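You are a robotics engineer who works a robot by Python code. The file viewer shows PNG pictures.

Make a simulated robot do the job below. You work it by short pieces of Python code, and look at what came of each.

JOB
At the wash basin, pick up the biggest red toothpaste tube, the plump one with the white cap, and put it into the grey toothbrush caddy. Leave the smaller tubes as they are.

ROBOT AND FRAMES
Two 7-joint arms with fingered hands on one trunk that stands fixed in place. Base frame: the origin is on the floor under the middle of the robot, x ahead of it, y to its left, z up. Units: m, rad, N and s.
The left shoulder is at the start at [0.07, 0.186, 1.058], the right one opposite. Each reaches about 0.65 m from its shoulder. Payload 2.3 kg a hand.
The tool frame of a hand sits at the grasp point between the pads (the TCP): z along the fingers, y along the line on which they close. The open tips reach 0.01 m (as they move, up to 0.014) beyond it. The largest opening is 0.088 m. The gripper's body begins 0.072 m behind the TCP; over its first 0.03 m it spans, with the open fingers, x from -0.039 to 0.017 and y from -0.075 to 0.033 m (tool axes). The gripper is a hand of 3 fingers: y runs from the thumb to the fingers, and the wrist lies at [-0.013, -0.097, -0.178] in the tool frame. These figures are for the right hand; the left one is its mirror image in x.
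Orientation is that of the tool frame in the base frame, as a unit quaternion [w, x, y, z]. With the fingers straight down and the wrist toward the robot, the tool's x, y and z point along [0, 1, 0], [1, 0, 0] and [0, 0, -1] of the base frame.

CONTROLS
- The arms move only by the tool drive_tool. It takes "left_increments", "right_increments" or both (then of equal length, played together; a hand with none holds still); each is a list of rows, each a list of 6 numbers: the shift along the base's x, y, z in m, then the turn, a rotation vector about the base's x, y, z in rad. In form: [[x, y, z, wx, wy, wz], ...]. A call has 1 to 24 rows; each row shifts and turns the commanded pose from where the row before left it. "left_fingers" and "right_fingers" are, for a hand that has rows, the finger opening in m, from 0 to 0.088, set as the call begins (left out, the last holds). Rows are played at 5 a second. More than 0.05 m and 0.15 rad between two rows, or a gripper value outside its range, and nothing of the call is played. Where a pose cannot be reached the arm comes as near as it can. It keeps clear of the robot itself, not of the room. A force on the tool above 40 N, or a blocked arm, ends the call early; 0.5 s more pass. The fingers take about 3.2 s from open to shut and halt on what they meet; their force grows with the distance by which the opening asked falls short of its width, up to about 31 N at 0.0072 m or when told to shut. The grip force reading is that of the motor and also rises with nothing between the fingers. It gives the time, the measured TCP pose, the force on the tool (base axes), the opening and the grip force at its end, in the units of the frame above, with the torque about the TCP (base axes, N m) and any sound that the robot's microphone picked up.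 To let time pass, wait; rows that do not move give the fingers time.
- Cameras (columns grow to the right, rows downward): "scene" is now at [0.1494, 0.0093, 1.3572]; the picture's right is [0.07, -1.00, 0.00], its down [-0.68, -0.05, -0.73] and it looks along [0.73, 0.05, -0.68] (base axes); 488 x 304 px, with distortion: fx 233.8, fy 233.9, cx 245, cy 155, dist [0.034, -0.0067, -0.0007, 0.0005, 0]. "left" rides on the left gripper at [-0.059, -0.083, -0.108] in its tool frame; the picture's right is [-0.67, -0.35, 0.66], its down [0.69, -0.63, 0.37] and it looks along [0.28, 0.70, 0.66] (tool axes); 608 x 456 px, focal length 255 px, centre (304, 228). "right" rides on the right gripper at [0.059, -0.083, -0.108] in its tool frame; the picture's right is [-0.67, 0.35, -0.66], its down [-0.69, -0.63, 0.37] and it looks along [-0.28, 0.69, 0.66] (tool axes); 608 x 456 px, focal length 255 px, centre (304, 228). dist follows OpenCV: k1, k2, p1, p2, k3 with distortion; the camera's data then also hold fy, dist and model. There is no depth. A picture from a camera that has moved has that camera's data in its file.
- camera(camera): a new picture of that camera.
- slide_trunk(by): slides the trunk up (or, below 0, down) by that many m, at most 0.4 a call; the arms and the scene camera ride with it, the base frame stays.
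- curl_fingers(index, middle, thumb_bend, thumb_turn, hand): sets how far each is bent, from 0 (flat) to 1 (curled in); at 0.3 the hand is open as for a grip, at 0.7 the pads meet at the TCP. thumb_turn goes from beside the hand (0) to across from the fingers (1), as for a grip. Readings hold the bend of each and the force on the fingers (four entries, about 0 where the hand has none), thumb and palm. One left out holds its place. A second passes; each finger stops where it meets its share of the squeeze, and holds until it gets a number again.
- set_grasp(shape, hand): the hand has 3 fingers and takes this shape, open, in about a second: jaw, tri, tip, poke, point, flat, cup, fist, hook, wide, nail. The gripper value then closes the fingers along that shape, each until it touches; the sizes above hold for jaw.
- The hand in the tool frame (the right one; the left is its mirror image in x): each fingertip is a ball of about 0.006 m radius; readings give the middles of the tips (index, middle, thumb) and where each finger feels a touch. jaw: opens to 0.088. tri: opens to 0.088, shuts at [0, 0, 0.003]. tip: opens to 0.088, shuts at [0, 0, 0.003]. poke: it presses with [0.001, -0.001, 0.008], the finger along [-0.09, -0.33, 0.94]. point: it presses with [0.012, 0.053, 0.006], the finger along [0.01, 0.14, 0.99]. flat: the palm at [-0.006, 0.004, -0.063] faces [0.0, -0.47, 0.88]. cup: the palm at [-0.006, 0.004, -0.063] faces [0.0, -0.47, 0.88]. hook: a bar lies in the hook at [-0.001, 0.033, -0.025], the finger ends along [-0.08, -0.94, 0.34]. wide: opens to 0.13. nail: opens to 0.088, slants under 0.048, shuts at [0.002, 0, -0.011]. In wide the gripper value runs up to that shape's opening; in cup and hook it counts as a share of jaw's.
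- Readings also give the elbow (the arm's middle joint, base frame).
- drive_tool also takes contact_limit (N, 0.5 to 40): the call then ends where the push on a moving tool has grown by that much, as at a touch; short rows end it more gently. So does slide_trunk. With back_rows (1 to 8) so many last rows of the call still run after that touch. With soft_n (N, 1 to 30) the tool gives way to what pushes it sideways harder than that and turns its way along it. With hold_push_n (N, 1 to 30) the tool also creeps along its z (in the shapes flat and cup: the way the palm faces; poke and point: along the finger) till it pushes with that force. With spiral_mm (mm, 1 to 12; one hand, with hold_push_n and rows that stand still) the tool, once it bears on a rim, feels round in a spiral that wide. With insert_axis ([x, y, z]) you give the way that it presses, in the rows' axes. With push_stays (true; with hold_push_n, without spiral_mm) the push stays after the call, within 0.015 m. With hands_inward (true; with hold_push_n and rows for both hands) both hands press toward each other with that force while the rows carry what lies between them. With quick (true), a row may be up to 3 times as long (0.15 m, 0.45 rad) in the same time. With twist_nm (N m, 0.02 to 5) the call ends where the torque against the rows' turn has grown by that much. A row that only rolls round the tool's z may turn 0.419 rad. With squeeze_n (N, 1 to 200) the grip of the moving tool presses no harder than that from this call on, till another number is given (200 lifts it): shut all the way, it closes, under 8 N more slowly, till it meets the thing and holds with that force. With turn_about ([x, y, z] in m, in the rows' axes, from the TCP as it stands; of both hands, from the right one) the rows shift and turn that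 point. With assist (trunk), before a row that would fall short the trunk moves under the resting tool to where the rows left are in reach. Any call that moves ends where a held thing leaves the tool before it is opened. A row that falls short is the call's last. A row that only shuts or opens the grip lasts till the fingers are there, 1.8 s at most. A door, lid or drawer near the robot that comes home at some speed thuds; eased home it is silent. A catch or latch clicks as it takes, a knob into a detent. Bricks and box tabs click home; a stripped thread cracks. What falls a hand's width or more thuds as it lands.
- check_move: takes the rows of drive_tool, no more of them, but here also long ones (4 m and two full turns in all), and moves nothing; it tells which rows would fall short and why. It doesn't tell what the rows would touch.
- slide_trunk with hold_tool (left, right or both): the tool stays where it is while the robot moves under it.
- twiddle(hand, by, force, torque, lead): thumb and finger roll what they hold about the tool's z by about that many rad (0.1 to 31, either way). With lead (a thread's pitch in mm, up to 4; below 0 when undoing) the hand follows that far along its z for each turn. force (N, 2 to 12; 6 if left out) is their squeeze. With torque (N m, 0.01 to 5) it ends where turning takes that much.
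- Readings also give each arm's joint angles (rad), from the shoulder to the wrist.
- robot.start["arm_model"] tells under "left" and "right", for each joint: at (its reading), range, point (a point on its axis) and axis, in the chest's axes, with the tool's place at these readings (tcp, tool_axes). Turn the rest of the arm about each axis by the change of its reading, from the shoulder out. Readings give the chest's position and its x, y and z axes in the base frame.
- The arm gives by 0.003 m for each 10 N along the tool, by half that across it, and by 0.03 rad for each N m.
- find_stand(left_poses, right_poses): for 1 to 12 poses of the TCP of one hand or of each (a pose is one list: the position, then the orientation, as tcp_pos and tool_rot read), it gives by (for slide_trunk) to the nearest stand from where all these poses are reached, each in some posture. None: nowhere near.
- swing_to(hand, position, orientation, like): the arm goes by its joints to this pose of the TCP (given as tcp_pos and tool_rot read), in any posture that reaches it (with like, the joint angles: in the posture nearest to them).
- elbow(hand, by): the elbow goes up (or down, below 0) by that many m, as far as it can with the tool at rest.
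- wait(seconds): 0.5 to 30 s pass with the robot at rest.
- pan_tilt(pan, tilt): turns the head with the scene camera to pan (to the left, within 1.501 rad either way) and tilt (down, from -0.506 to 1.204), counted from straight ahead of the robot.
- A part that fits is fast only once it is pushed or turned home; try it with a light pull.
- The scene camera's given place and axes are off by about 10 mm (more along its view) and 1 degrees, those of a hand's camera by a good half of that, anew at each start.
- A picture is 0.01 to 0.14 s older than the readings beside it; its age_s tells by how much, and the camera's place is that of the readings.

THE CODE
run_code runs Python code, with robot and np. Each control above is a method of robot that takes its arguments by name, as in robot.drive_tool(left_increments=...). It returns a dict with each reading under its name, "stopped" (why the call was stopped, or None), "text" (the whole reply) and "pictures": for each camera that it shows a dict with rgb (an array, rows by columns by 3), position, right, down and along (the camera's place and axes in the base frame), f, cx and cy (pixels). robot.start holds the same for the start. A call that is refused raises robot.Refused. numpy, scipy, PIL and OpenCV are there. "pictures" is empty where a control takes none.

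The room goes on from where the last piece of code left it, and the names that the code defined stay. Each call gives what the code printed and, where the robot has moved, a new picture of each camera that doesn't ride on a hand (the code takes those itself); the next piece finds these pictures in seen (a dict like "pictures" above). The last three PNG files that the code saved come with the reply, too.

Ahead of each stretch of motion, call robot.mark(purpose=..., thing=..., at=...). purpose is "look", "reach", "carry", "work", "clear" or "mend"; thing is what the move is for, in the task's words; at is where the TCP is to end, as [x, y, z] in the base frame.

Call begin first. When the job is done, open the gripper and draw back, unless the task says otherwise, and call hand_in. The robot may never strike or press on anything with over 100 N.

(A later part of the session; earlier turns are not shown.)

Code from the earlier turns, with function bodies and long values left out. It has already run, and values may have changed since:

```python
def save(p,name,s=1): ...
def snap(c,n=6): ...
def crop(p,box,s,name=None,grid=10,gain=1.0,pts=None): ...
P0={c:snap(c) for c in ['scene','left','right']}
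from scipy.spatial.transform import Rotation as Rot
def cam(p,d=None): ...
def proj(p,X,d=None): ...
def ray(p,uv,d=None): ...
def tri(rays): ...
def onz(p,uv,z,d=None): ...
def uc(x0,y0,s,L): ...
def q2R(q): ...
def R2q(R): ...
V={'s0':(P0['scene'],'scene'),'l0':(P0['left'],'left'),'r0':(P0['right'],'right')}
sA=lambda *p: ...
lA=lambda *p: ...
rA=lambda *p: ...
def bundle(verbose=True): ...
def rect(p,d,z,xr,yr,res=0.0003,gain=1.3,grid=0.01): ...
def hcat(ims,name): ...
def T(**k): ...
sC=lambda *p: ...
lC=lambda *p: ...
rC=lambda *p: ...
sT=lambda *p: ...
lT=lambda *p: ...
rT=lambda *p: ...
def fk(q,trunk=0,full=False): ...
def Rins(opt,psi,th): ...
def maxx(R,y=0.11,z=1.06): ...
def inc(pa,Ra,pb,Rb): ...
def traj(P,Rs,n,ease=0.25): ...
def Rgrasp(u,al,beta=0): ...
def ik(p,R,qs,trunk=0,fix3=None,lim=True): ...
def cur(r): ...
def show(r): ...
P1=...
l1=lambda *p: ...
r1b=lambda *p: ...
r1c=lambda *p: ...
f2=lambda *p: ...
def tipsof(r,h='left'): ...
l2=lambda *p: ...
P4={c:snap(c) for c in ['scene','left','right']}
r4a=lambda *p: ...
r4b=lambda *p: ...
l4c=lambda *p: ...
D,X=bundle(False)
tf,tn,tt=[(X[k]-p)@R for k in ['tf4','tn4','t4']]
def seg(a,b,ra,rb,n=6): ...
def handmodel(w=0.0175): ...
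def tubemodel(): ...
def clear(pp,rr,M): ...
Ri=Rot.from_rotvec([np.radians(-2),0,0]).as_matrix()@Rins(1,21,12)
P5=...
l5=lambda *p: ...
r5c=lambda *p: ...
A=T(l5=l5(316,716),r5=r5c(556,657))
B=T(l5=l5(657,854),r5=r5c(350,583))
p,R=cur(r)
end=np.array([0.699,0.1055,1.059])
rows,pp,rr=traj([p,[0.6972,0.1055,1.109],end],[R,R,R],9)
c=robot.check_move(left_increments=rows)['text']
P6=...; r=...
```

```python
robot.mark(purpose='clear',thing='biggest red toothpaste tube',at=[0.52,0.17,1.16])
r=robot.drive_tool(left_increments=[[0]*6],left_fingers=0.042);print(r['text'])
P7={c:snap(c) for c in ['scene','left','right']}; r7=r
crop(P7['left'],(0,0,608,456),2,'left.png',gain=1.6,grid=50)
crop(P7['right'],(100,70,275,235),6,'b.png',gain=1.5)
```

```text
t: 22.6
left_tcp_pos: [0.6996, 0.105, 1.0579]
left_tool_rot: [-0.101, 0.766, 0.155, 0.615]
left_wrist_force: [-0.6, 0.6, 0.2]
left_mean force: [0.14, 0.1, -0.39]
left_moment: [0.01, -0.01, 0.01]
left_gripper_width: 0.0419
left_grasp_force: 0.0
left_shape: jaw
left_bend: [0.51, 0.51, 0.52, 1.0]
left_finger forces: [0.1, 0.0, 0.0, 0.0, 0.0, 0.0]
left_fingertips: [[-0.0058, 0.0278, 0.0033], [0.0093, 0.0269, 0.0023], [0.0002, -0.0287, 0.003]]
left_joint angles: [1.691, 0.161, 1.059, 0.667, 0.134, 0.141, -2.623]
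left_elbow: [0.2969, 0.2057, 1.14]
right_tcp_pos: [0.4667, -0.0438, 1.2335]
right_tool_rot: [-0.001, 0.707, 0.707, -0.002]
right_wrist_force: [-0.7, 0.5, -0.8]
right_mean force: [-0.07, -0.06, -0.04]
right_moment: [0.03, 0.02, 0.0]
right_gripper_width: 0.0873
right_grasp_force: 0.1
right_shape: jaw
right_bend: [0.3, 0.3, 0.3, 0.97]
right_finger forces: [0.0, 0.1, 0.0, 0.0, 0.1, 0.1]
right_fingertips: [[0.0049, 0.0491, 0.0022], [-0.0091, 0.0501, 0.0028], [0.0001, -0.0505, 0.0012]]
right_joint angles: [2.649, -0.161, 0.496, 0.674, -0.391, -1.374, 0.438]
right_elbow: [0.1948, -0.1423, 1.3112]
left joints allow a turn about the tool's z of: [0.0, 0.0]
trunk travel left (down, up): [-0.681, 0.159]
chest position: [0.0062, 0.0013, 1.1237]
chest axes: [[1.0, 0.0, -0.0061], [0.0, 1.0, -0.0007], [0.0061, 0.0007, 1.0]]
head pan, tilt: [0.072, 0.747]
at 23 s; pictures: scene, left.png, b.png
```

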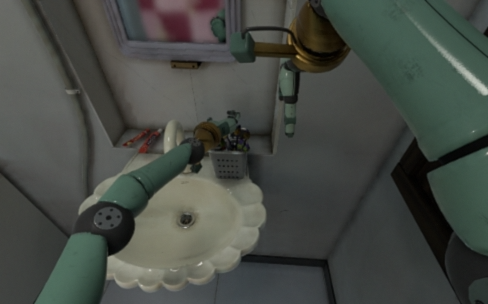

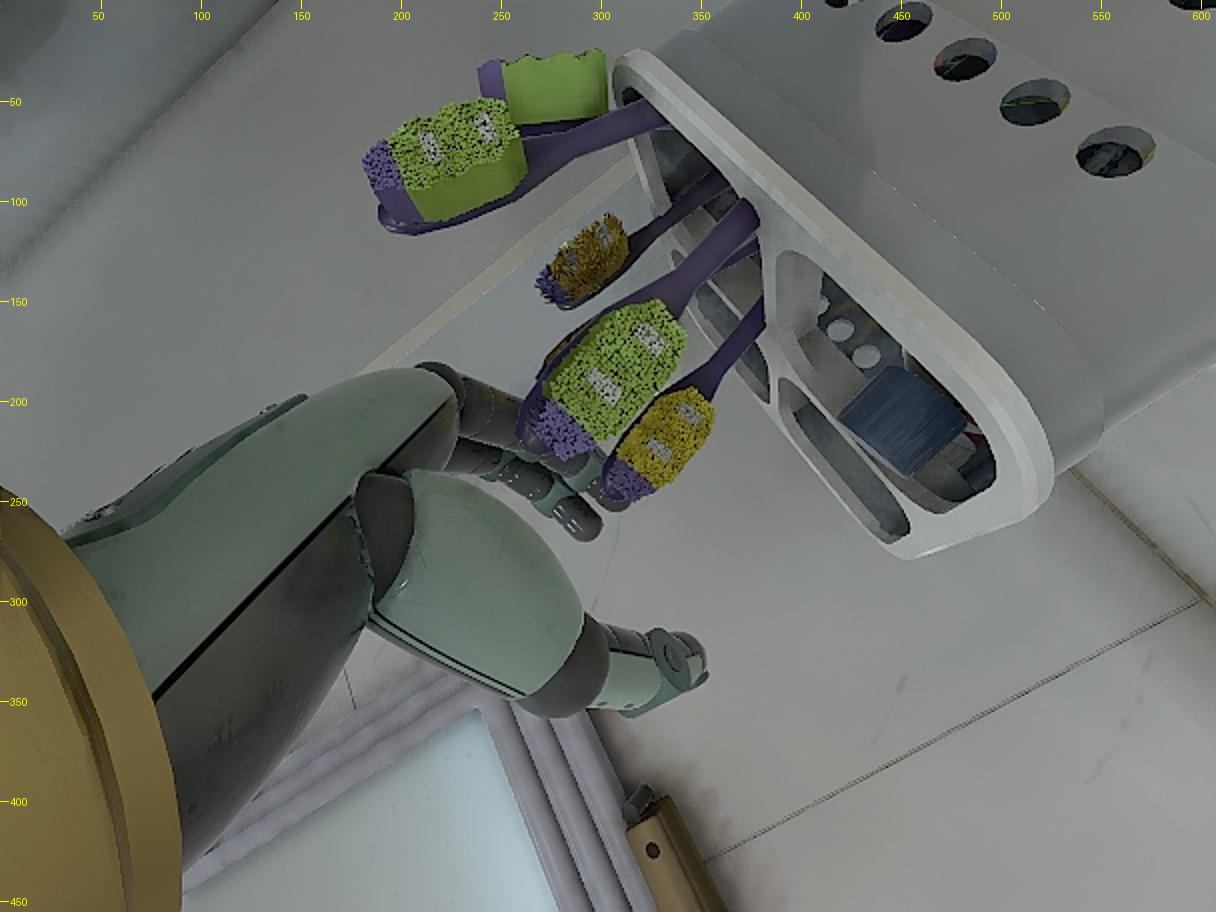

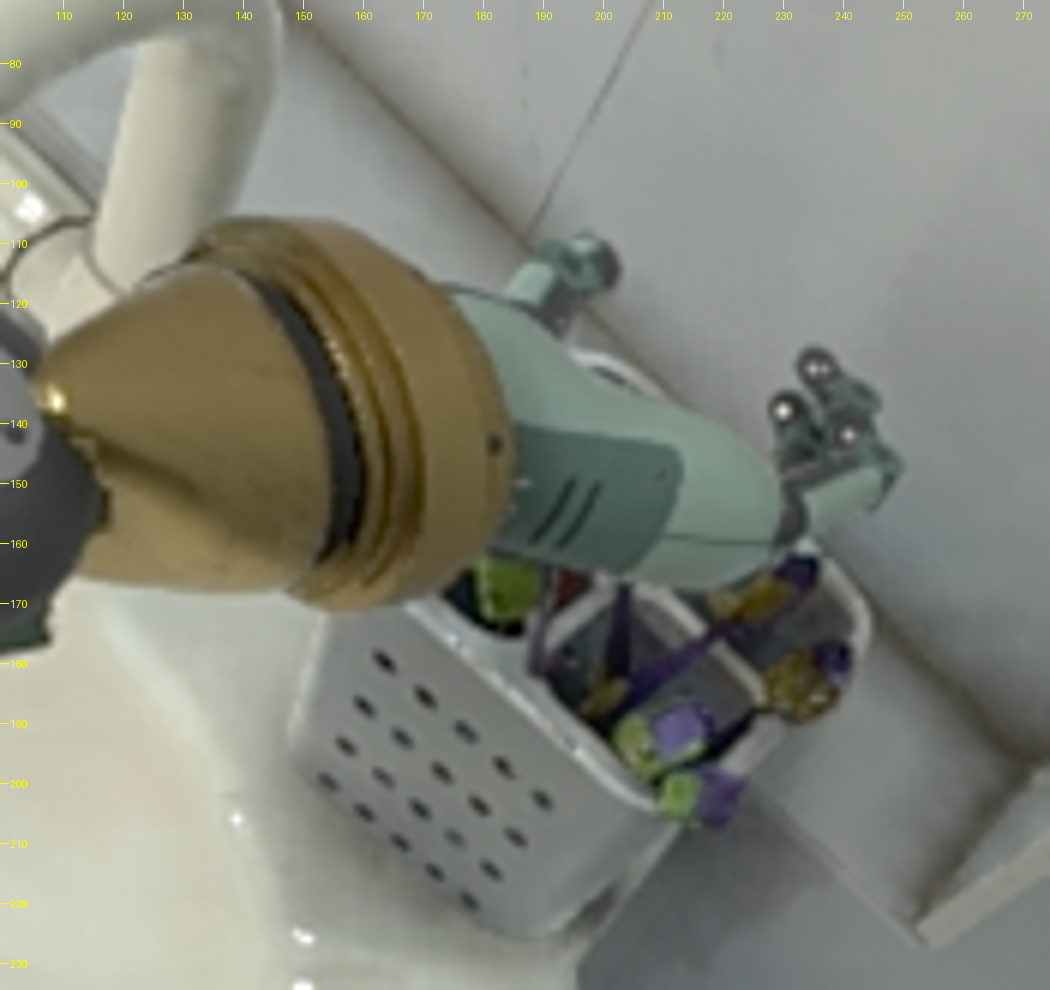

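```python
p,R=cur(r)
rows,pp,rr=traj([p,[0.697,0.109,1.12]],[R,R],5)
c=robot.check_move(left_increments=rows)['text'];print(c)
if c.startswith('every'):
    r=robot.drive_tool(left_increments=rows);show(r)
    P8={c:snap(c) for c in ['scene','left','right']}; r8=r
    hcat([crop(P5['left'],(300,0,608,230),3,gain=1.7,grid=50),crop(P8['left'],(300,0,608,230),3,gain=1.7,grid=50)],'a.png')
    hcat([crop(P5['right'],(150,120,255,225),8,gain=1.6),crop(P8['right'],(150,120,255,225),8,gain=1.6)],'b.png')
    hcat([crop(P5['scene'],(200,115,260,185),12,gain=1.6),crop(P8['scene'],(200,115,260,185),12,gain=1.6)],'c.png')
```

```text
max step 0.016 0.0
every row is in reach
left fingertips at the last pose, as now bent (base frame): [[0.706, 0.086, 1.114], [0.708, 0.087, 1.128], [0.687, 0.138, 1.118]]
stopped None
t 24.2
left_tcp_pos [0.6967, 0.1105, 1.1208]
left_tool_rot [-0.102, 0.765, 0.155, 0.617]
left_wrist_force [0.1, -0.3, 0.2]
left_moment [-0.04, -0.02, 0.05]
left_gripper_width 0.0422
left_grasp_force 0.1
left_shape jaw
left_bend [0.51, 0.51, 0.52, 1.0]
left_finger forces [0.0, 0.1, 0.0, 0.0, 0.0, 0.0]
left_fingertips [[-0.0058, 0.0278, 0.0033], [0.0093, 0.0269, 0.0023], [0.0002, -0.0287, 0.003]]
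left_joint angles [1.939, 0.096, 0.675, 0.681, 0.41, 0.038, -2.48]
left_elbow [0.29, 0.193, 1.1893]
chest position [0.0063, 0.0012, 1.1237]
chest axes [[1.0, 0.0, -0.0061], [0.0, 1.0, -0.0007], [0.0061, 0.0007, 1.0]]
at 24 s; pictures: scene, a.png, b.png, c.png
```

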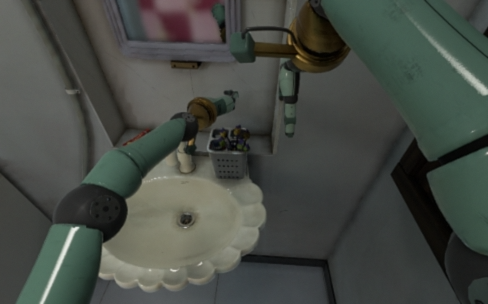

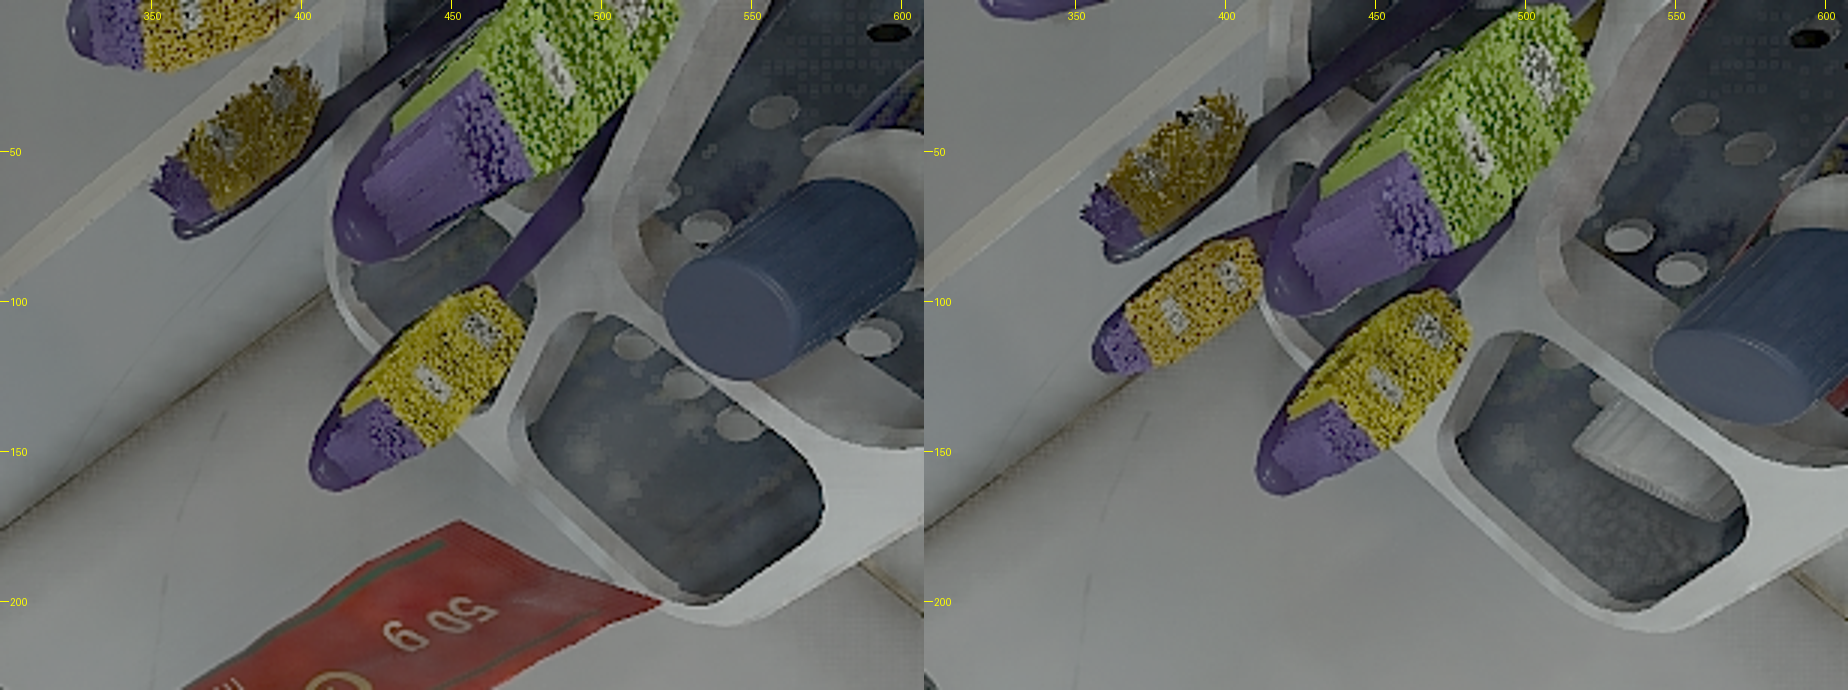

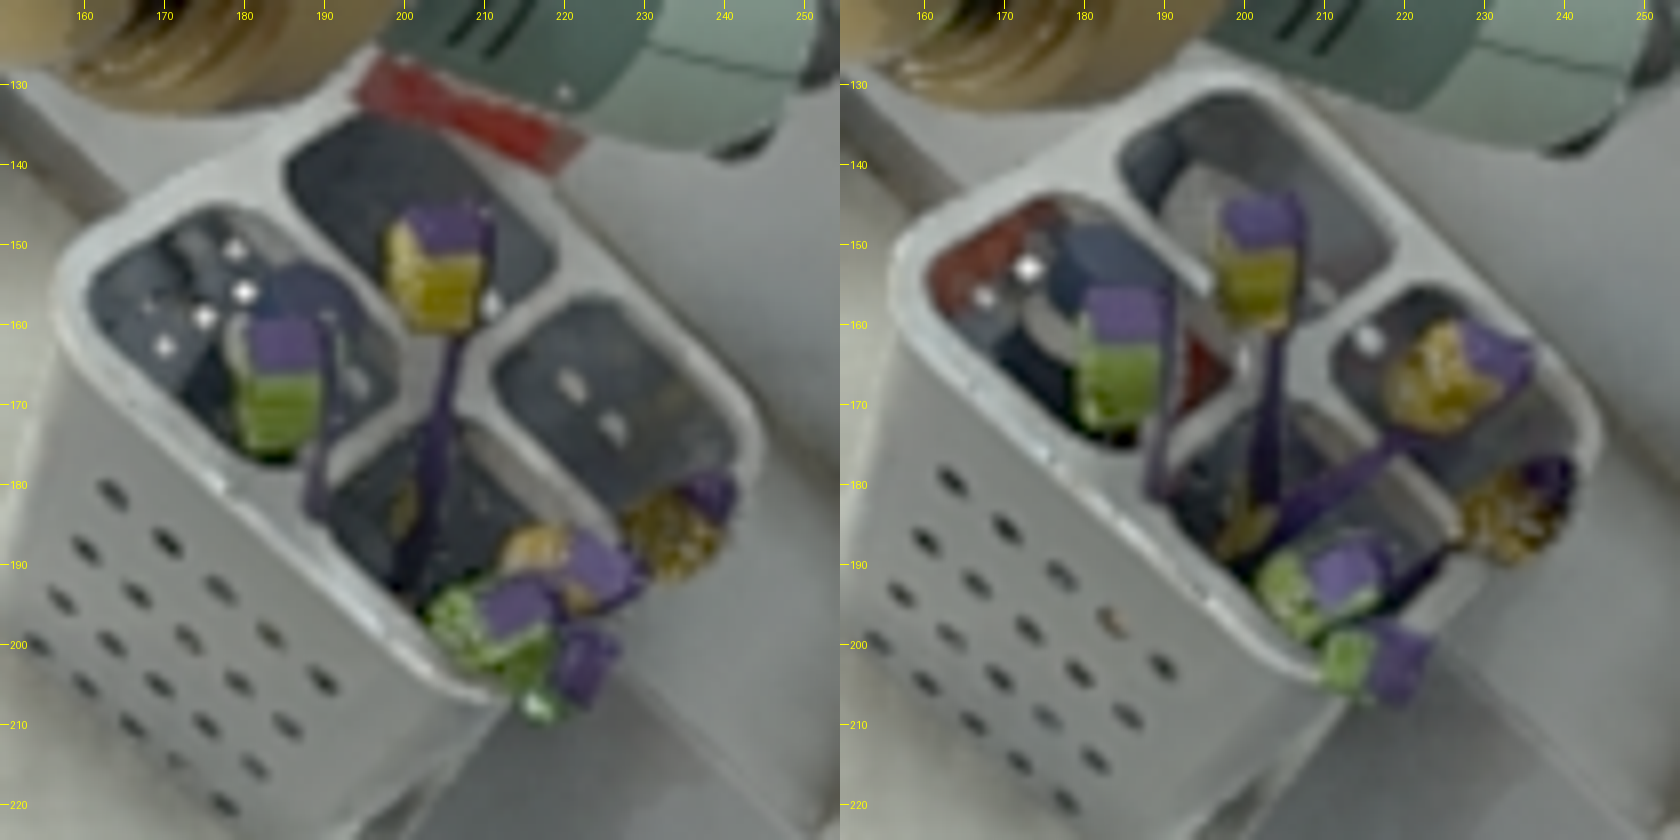

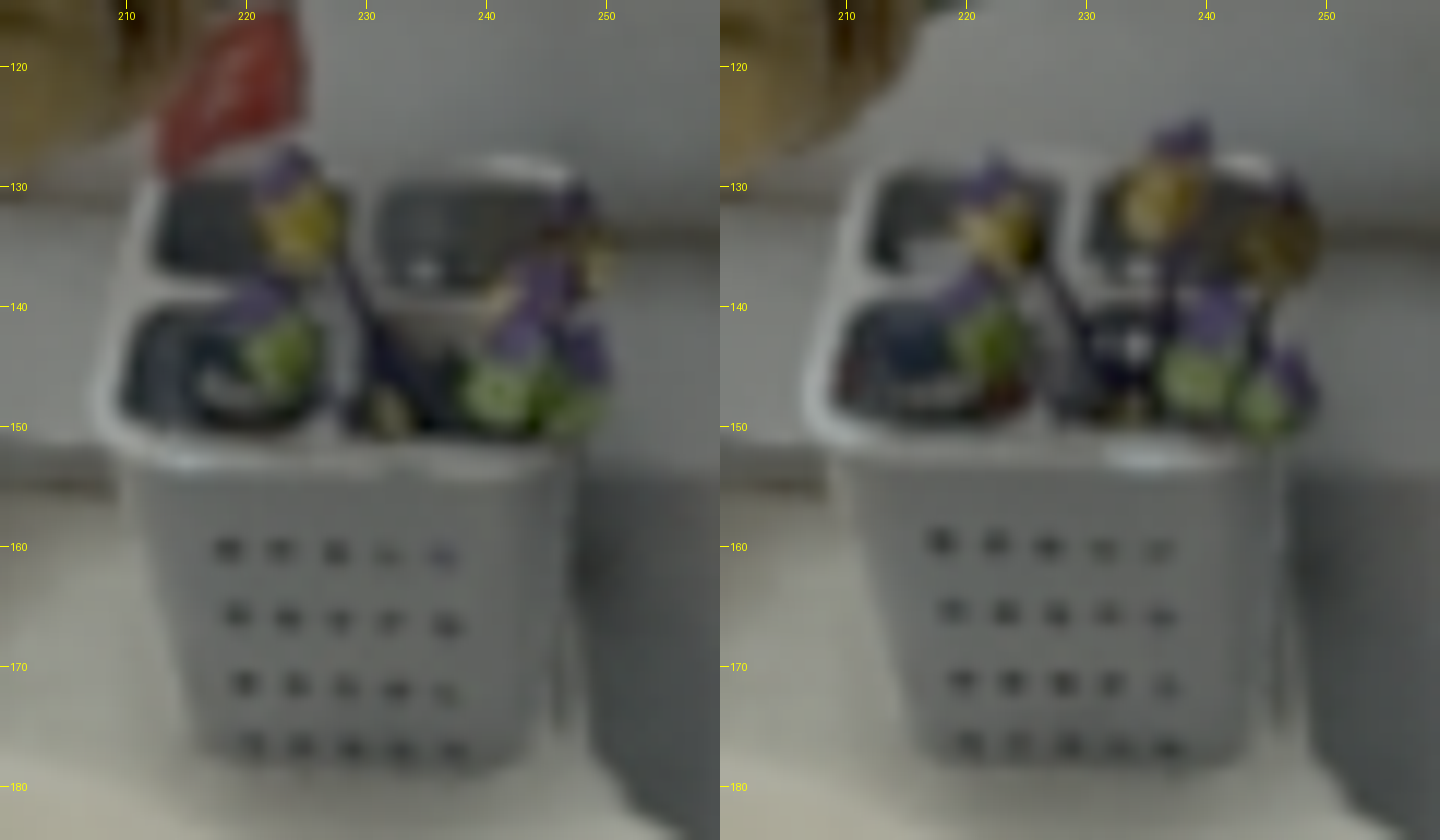

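```python
V.update({'l6':(P6['left'],'left'),'r6':(P6['right'],'right'),'l7':(P7['left'],'left'),'r7':(P7['right'],'right'),'l8':(P8['left'],'left'),'r8':(P8['right'],'right')})
rb=lambda *p:uc(150,120,8,[p])[0]; ra=lambda x,y:uc(150,120,8,[(x-840,y)])[0]
lb=lambda *p:uc(300,0,3,[p])[0]; la=lambda x,y:uc(300,0,3,[(x-924,y)])[0]
b=T(l5=lb(75,38),r5=rb(640,578));a=T(l8=la(1100,360),r8=ra(1528,350));print(b,a,np.linalg.norm(a[0]-b[0]))
print('blue',T(l5=lb(730,317),r5=rb(315,305)),T(l8=la(1730,370),r8=ra(1110,262)))
print('cap',T(l8=la(1645,480),r8=ra(1210,210)))
hcat([crop(P6['left'],(160,10,400,260),4,gain=1.6,grid=20),crop(P7['left'],(160,10,400,260),4,gain=1.6,grid=20)],'a.png')
hcat([crop(P4['right'],(190,150,250,215),14,gain=1.7),crop(P8['right'],(190,150,250,215),14,gain=1.7)],'b.png')
```

```text
(array([0.6385, 0.0234, 1.0432]), [0.0003, 0.0003]) (array([0.6837, 0.0476, 1.0485]), [0.0002, 0.0002]) 0.051571052889858235
blue (array([0.668 , 0.1034, 0.9988]), [0.0002, 0.0002]) (array([0.6717, 0.1156, 0.9944]), [0.0005, 0.0005])
cap (array([0.707 , 0.1161, 0.9876]), [0.0012, 0.0012])
at 24 s; pictures: a.png, b.png
```

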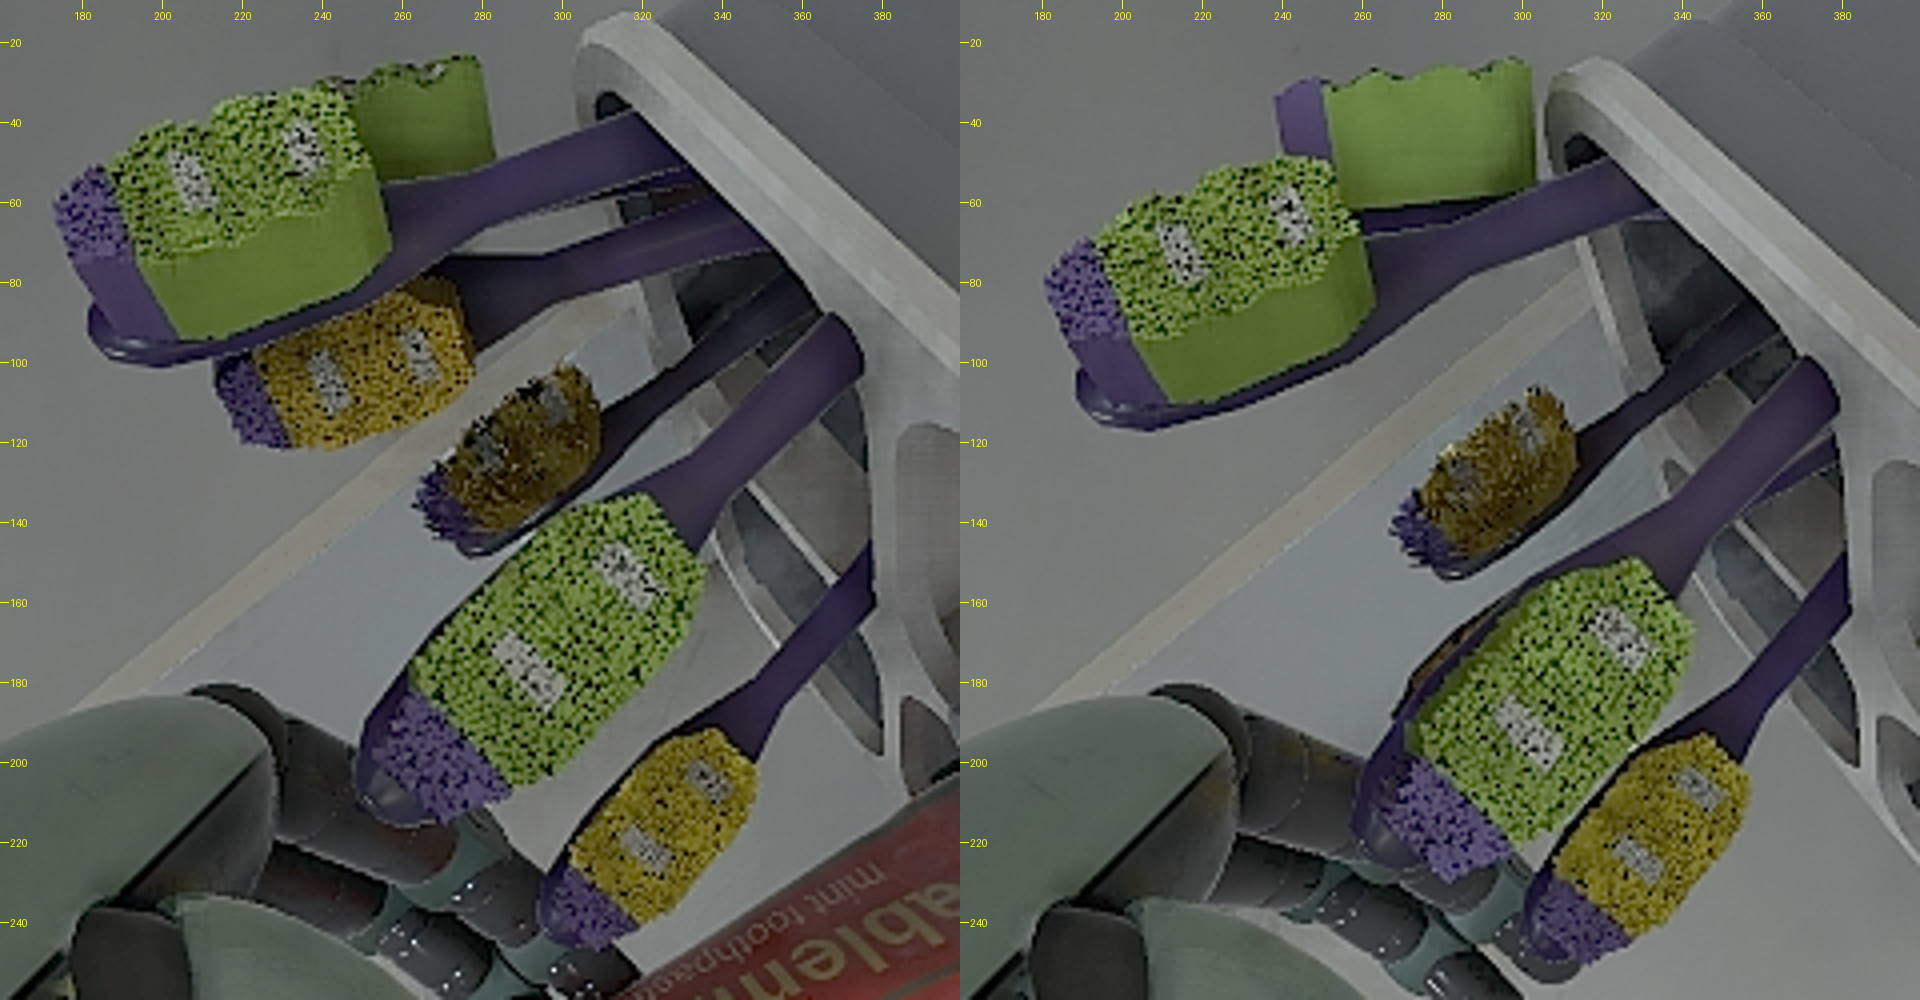

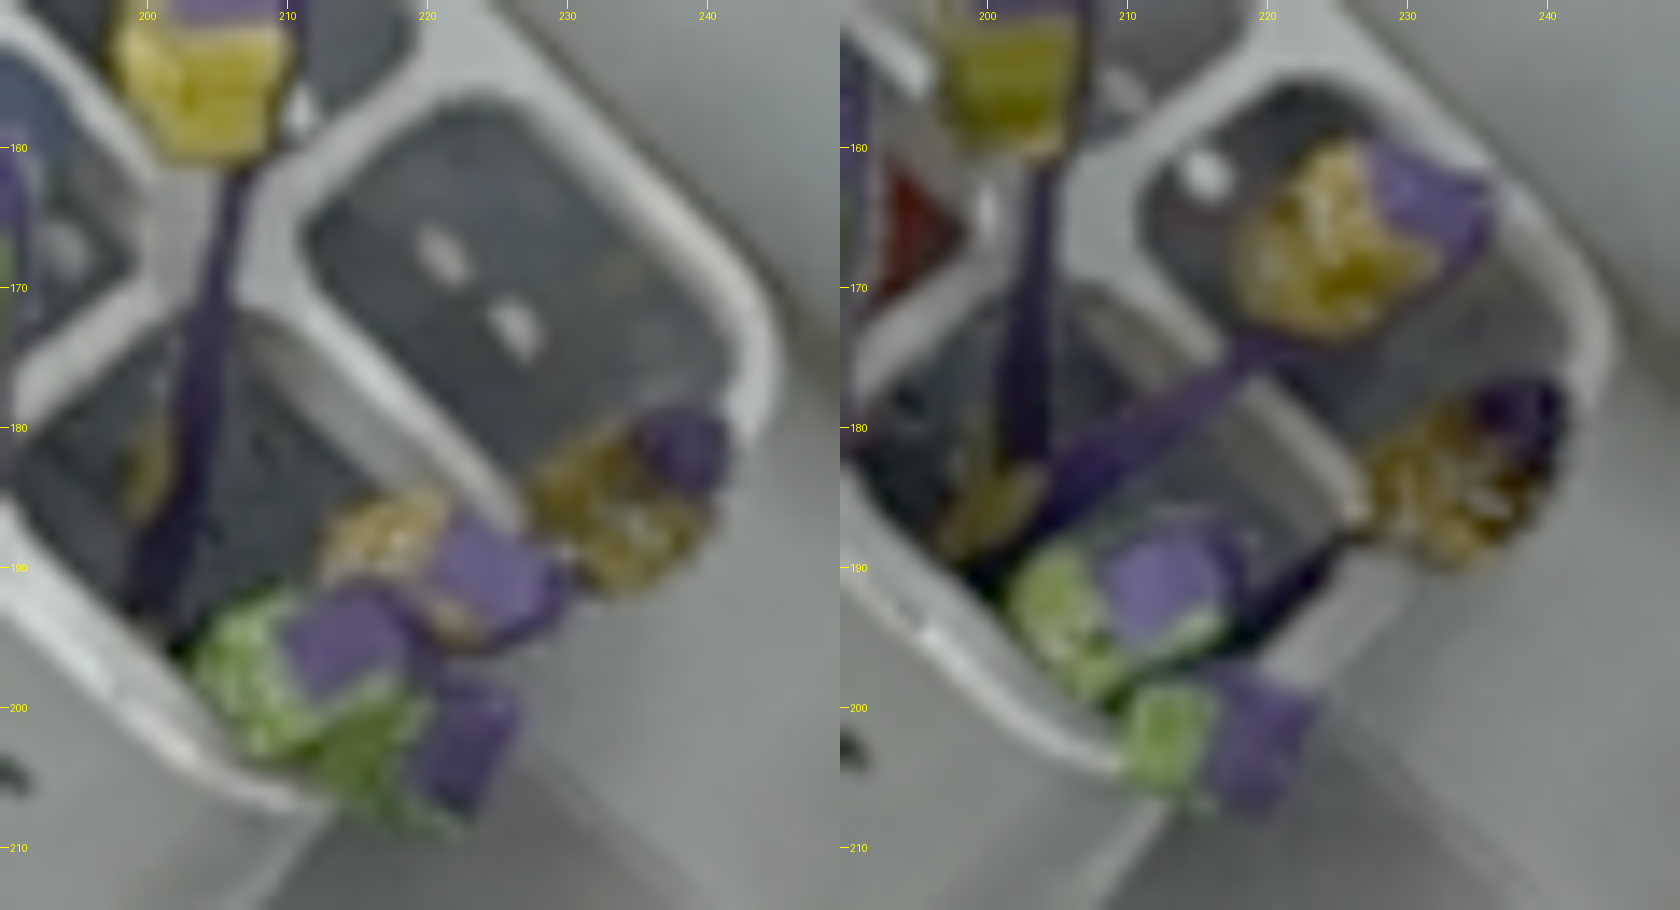

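```python
def plane(v,a,b):
    n=np.cross(ray(V[v][0],a,D[V[v][1]])[1],ray(V[v][0],b,D[V[v][1]])[1]);return n/np.linalg.norm(n)
def axis(ns):
    d=np.linalg.svd(np.array(ns))[2][-1];return d*np.sign(d[2])
V['s8']=(P8['scene'],'scene')
l6=lambda *p:uc(160,10,4,[p])[0]; r8z=lambda x,y:uc(190,150,14,[(x-840,y)])[0]; s8=lambda x,y:uc(200,115,12,[(x-720,y)])[0]
tipb,tipa=b[0],a[0]
pj=lambda v,X:proj(V[v][0],X,D[V[v][1]])[0]
da=axis([plane('r8',r8z(1280,340),r8z(1040,505)),plane('s8',s8(1172,245),s8(1168,370)),plane('l8',la(1100,360),la(1280,228))])
db=axis([plane('l6',l6(540,282),l6(730,225)),plane('l0',lC(688,305),lC(684,400))])
print(db,da,np.degrees(np.arccos(da@db)),'feet',tipb-0.19*db,tipa-0.19*da,'mid shift',np.linalg.norm(tipb-0.095*db-tipa+0.095*da))
def line(t,d): return t-np.outer(np.linspace(0,0.19,20),d)
pl=lambda v,X:proj(V[v][0],X,D[V[v][1]])
hcat([crop(P0['left'],(400,65,460,165),8,gain=2,pts=pl('l0',line(tipb,db))),crop(P1['right'],(200,110,300,190),8,gain=2,pts=pl('r1',line(tipb,db))),crop(P8['right'],(170,150,250,220),8,gain=2,pts=pl('r8',line(tipa,da)))],'a.png')
```

```text
[-0.3492 -0.0985  0.9318] [ 0.0936 -0.0875  0.9918] 25.827734153398676 feet [0.7049 0.0421 0.8661] [0.666  0.0642 0.8601] mid shift 0.023384242815233793
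at 24 s; pictures: a.png
```

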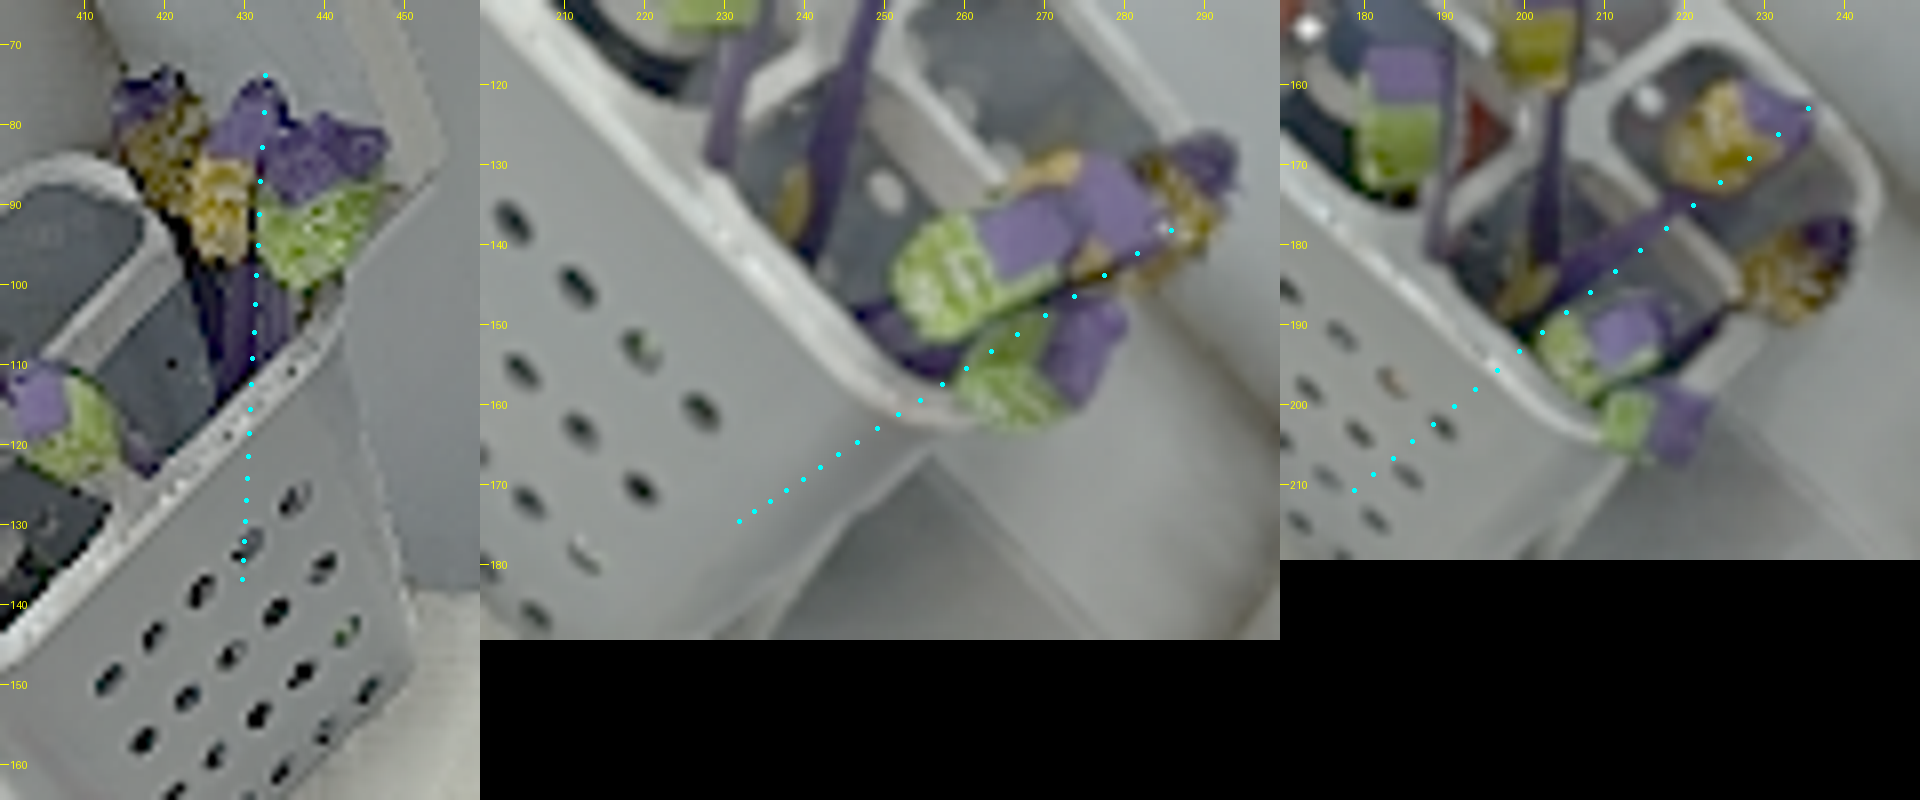

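```python
hcat([crop(P5['left'],(315,0,405,40),10,gain=1.7),crop(P6['left'],(205,55,360,130),7,gain=1.7)],'a.png')
hcat([crop(P8['left'],(345,60,430,135),11,gain=1.7),crop(P8['scene'],(228,120,248,150),25,gain=1.9,grid=5)],'b.png')
hcat([crop(P0['left'],(415,70,445,120),18,gain=1.9,grid=5),crop(P1['right'],(255,120,295,160),18,gain=1.7,grid=5),crop(P1['scene'],(235,80,258,112),25,gain=1.9,grid=5)],'c.png')
```

```text
at 24 s; pictures: a.png, b.png, c.png
```

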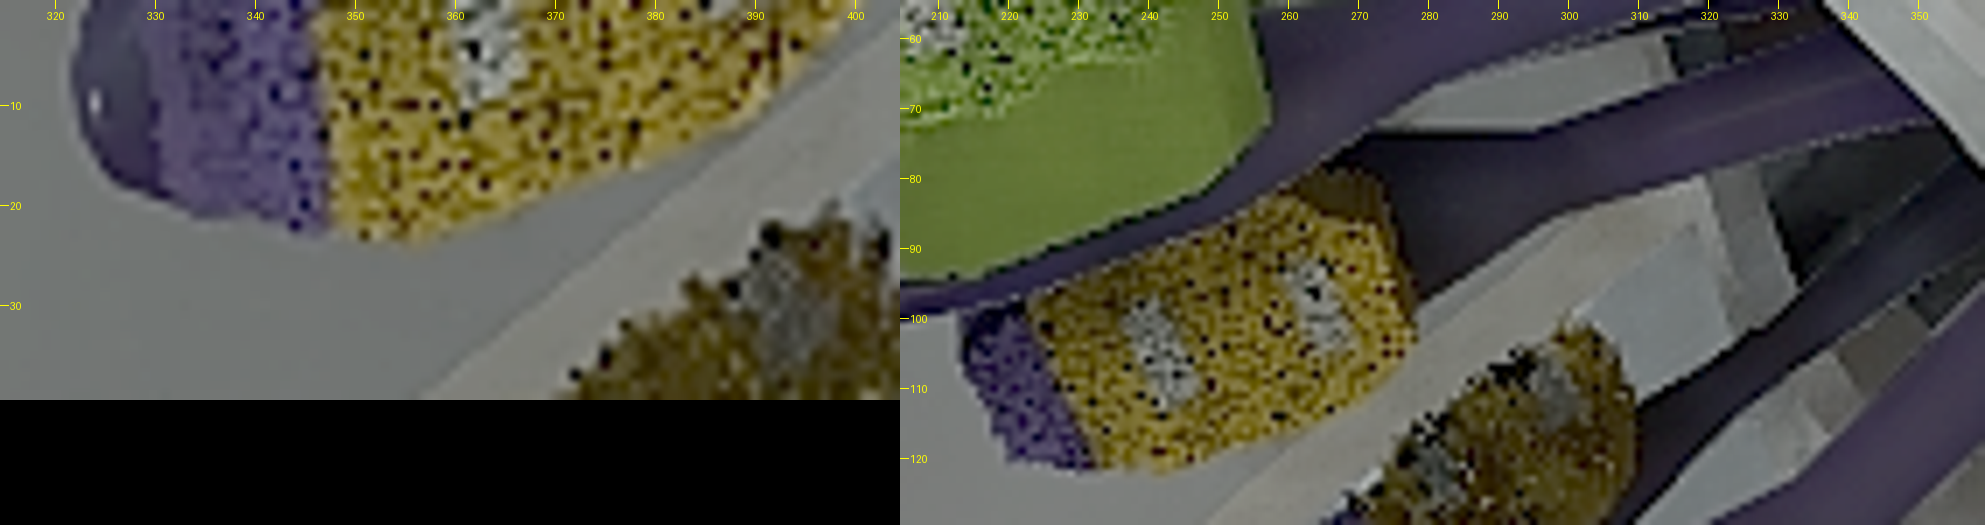

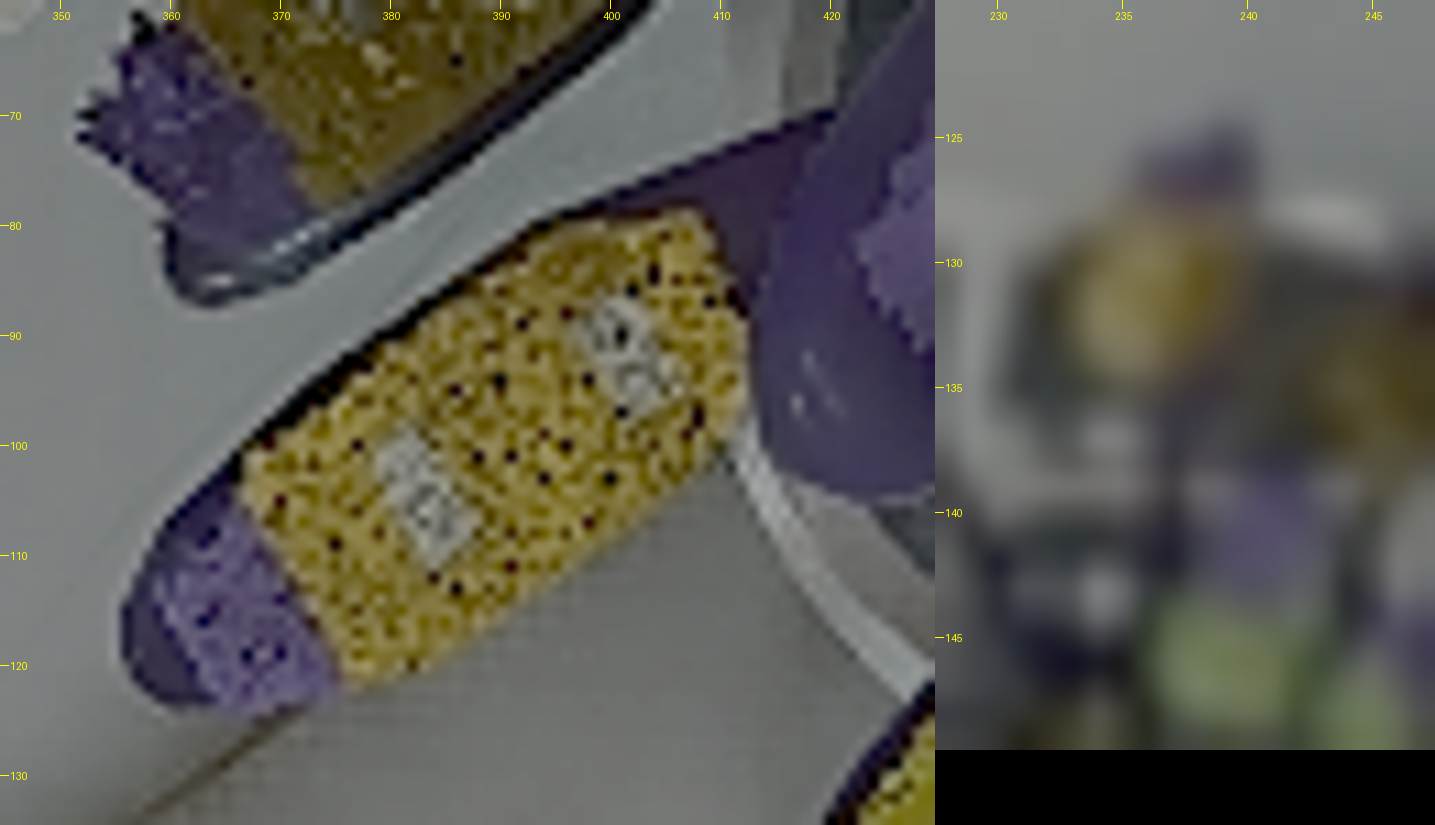

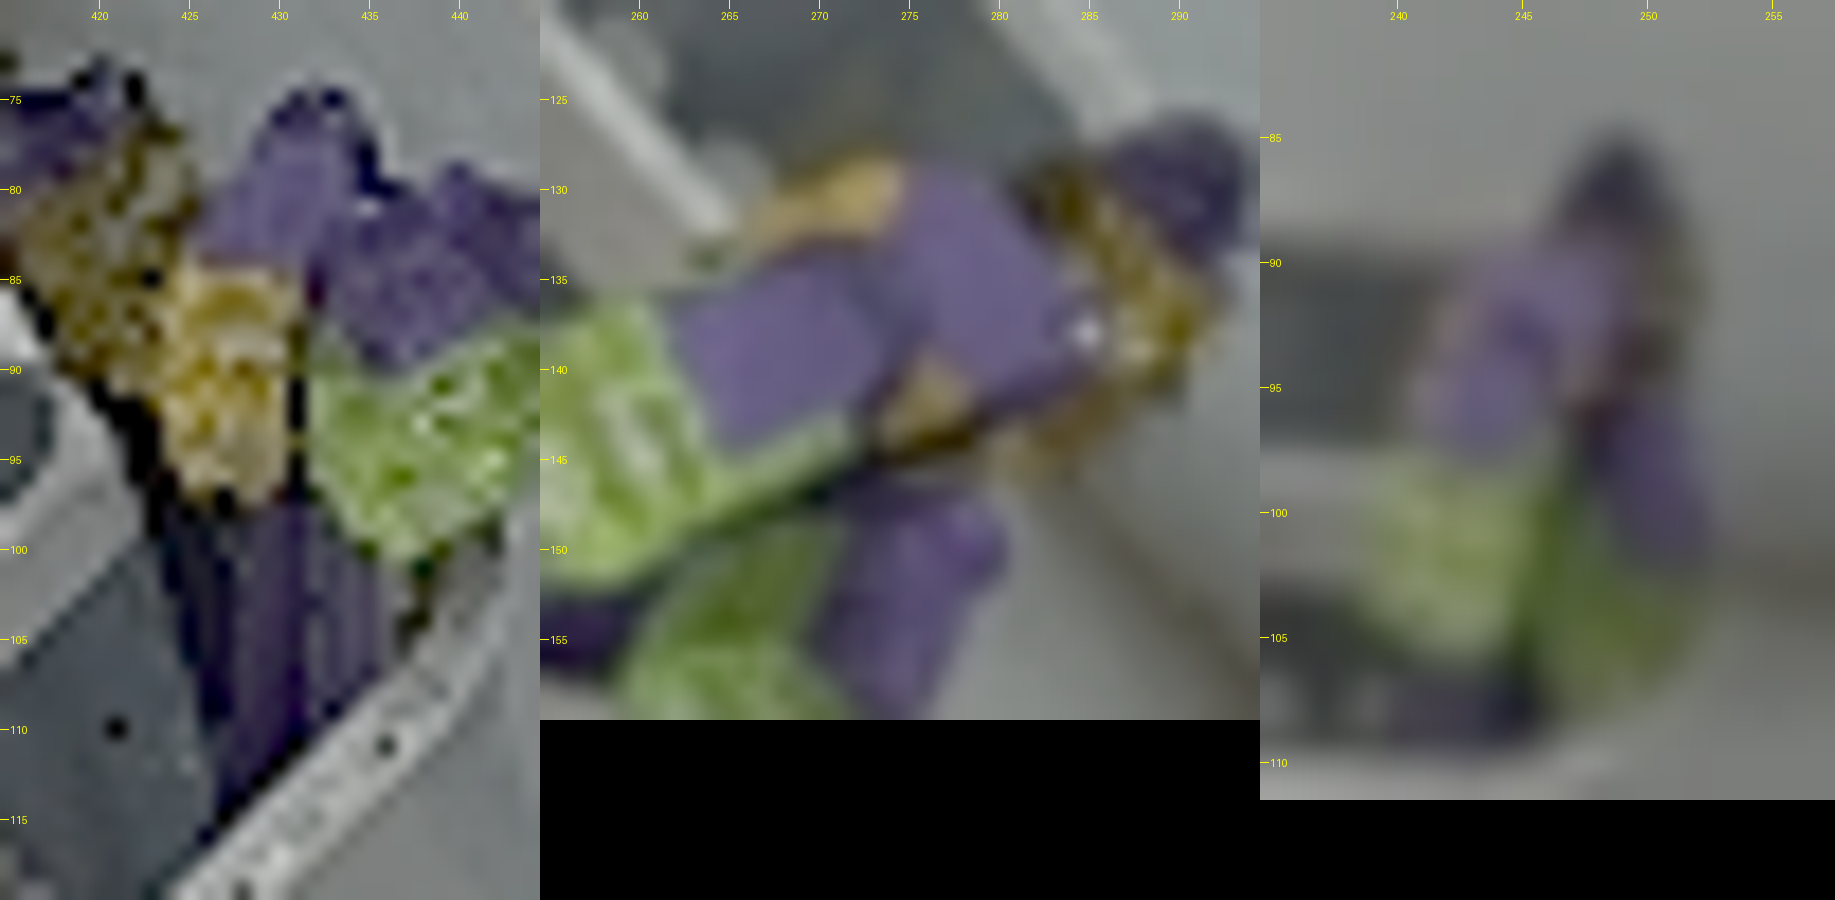

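```python
db=axis([plane('l6',(296,79.5),(346,65.5)),plane('l0',(432.3,74.5),(428.7,111))])
print(db,da,np.degrees(np.arccos(da@db)),'feet',tipb-0.19*db,tipa-0.19*da,'mid shift',np.linalg.norm(tipb-0.095*db-tipa+0.095*da))
p,R=cur(r)
end=np.array([0.50,0.18,1.17])
robot.mark(purpose='clear',thing='grey toothbrush caddy',at=end.tolist())
rows,pp,rr=traj([p,[0.61,0.125,1.15],end],[R,R,R],9)
print(clear(pp,rr,handmodel(0.05)))
c=robot.check_move(left_increments=rows)['text'];print(c)
if c.startswith('every'):
    r=robot.drive_tool(left_increments=rows,left_fingers=0.088);show(r)
    P9={c:snap(c) for c in ['scene','left','right']}
    save(P9['right'],'right.png',2)
    hcat([crop(P4['right'],(140,120,255,235),7,gain=1.6),crop(P9['right'],(140,120,255,235),7,gain=1.6)],'b.png')
    crop(P9['left'],(0,0,608,456),2,'left.png',gain=1.4,grid=0)
```

```text
[-0.2464 -0.2567  0.9346] [ 0.0936 -0.0875  0.9918] 22.137855989025923 feet [0.6853 0.0721 0.8656] [0.666  0.0642 0.8601] mid shift 0.015278565000533177
max step 0.033 0.0
{'tap': (0.056, 'cam', 0), 'yellow': (0.067, 'palm', 0), 'green': (0.059, 'cam', 0), 'rbrush': (0.073, 'fingers', 0), 'blue': (0.107, 'cam', 0), 'caddy': (0.085, 'cam', 0), 'rim': (0.212, 'cam', 0), 'righthand': (0.112, 'fingers', 5)}
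every row is in reach
left fingertips at the last pose, as now bent (base frame): [[0.509, 0.155, 1.163], [0.512, 0.157, 1.178], [0.49, 0.207, 1.167]]
stopped None
t 27.1
left_tcp_pos [0.498, 0.1827, 1.1688]
left_tool_rot [-0.101, 0.765, 0.155, 0.617]
left_wrist_force [0.4, -0.3, 0.0]
left_moment [0.03, -0.03, 0.02]
left_gripper_width 0.0815
left_grasp_force 0.2
left_shape jaw
left_bend [0.3, 0.3, 0.36, 0.97]
left_finger forces [0.0, 0.0, 0.0, 0.1, 0.1, 0.0]
left_fingertips [[-0.0045, 0.0486, 0.0024], [0.0092, 0.0498, 0.0031], [0.0002, -0.0499, 0.0013]]
left_joint angles [2.81, 0.81, 0.503, 2.162, 0.363, 0.525, -2.576]
left_elbow [0.1431, 0.3453, 1.2736]
chest position [0.0044, 0.0022, 1.1246]
chest axes [[1.0, 0.0, -0.0043], [0.0, 1.0, -0.0018], [0.0043, 0.0018, 1.0]]
at 28 s; pictures: scene, right.png, b.png, left.png
```

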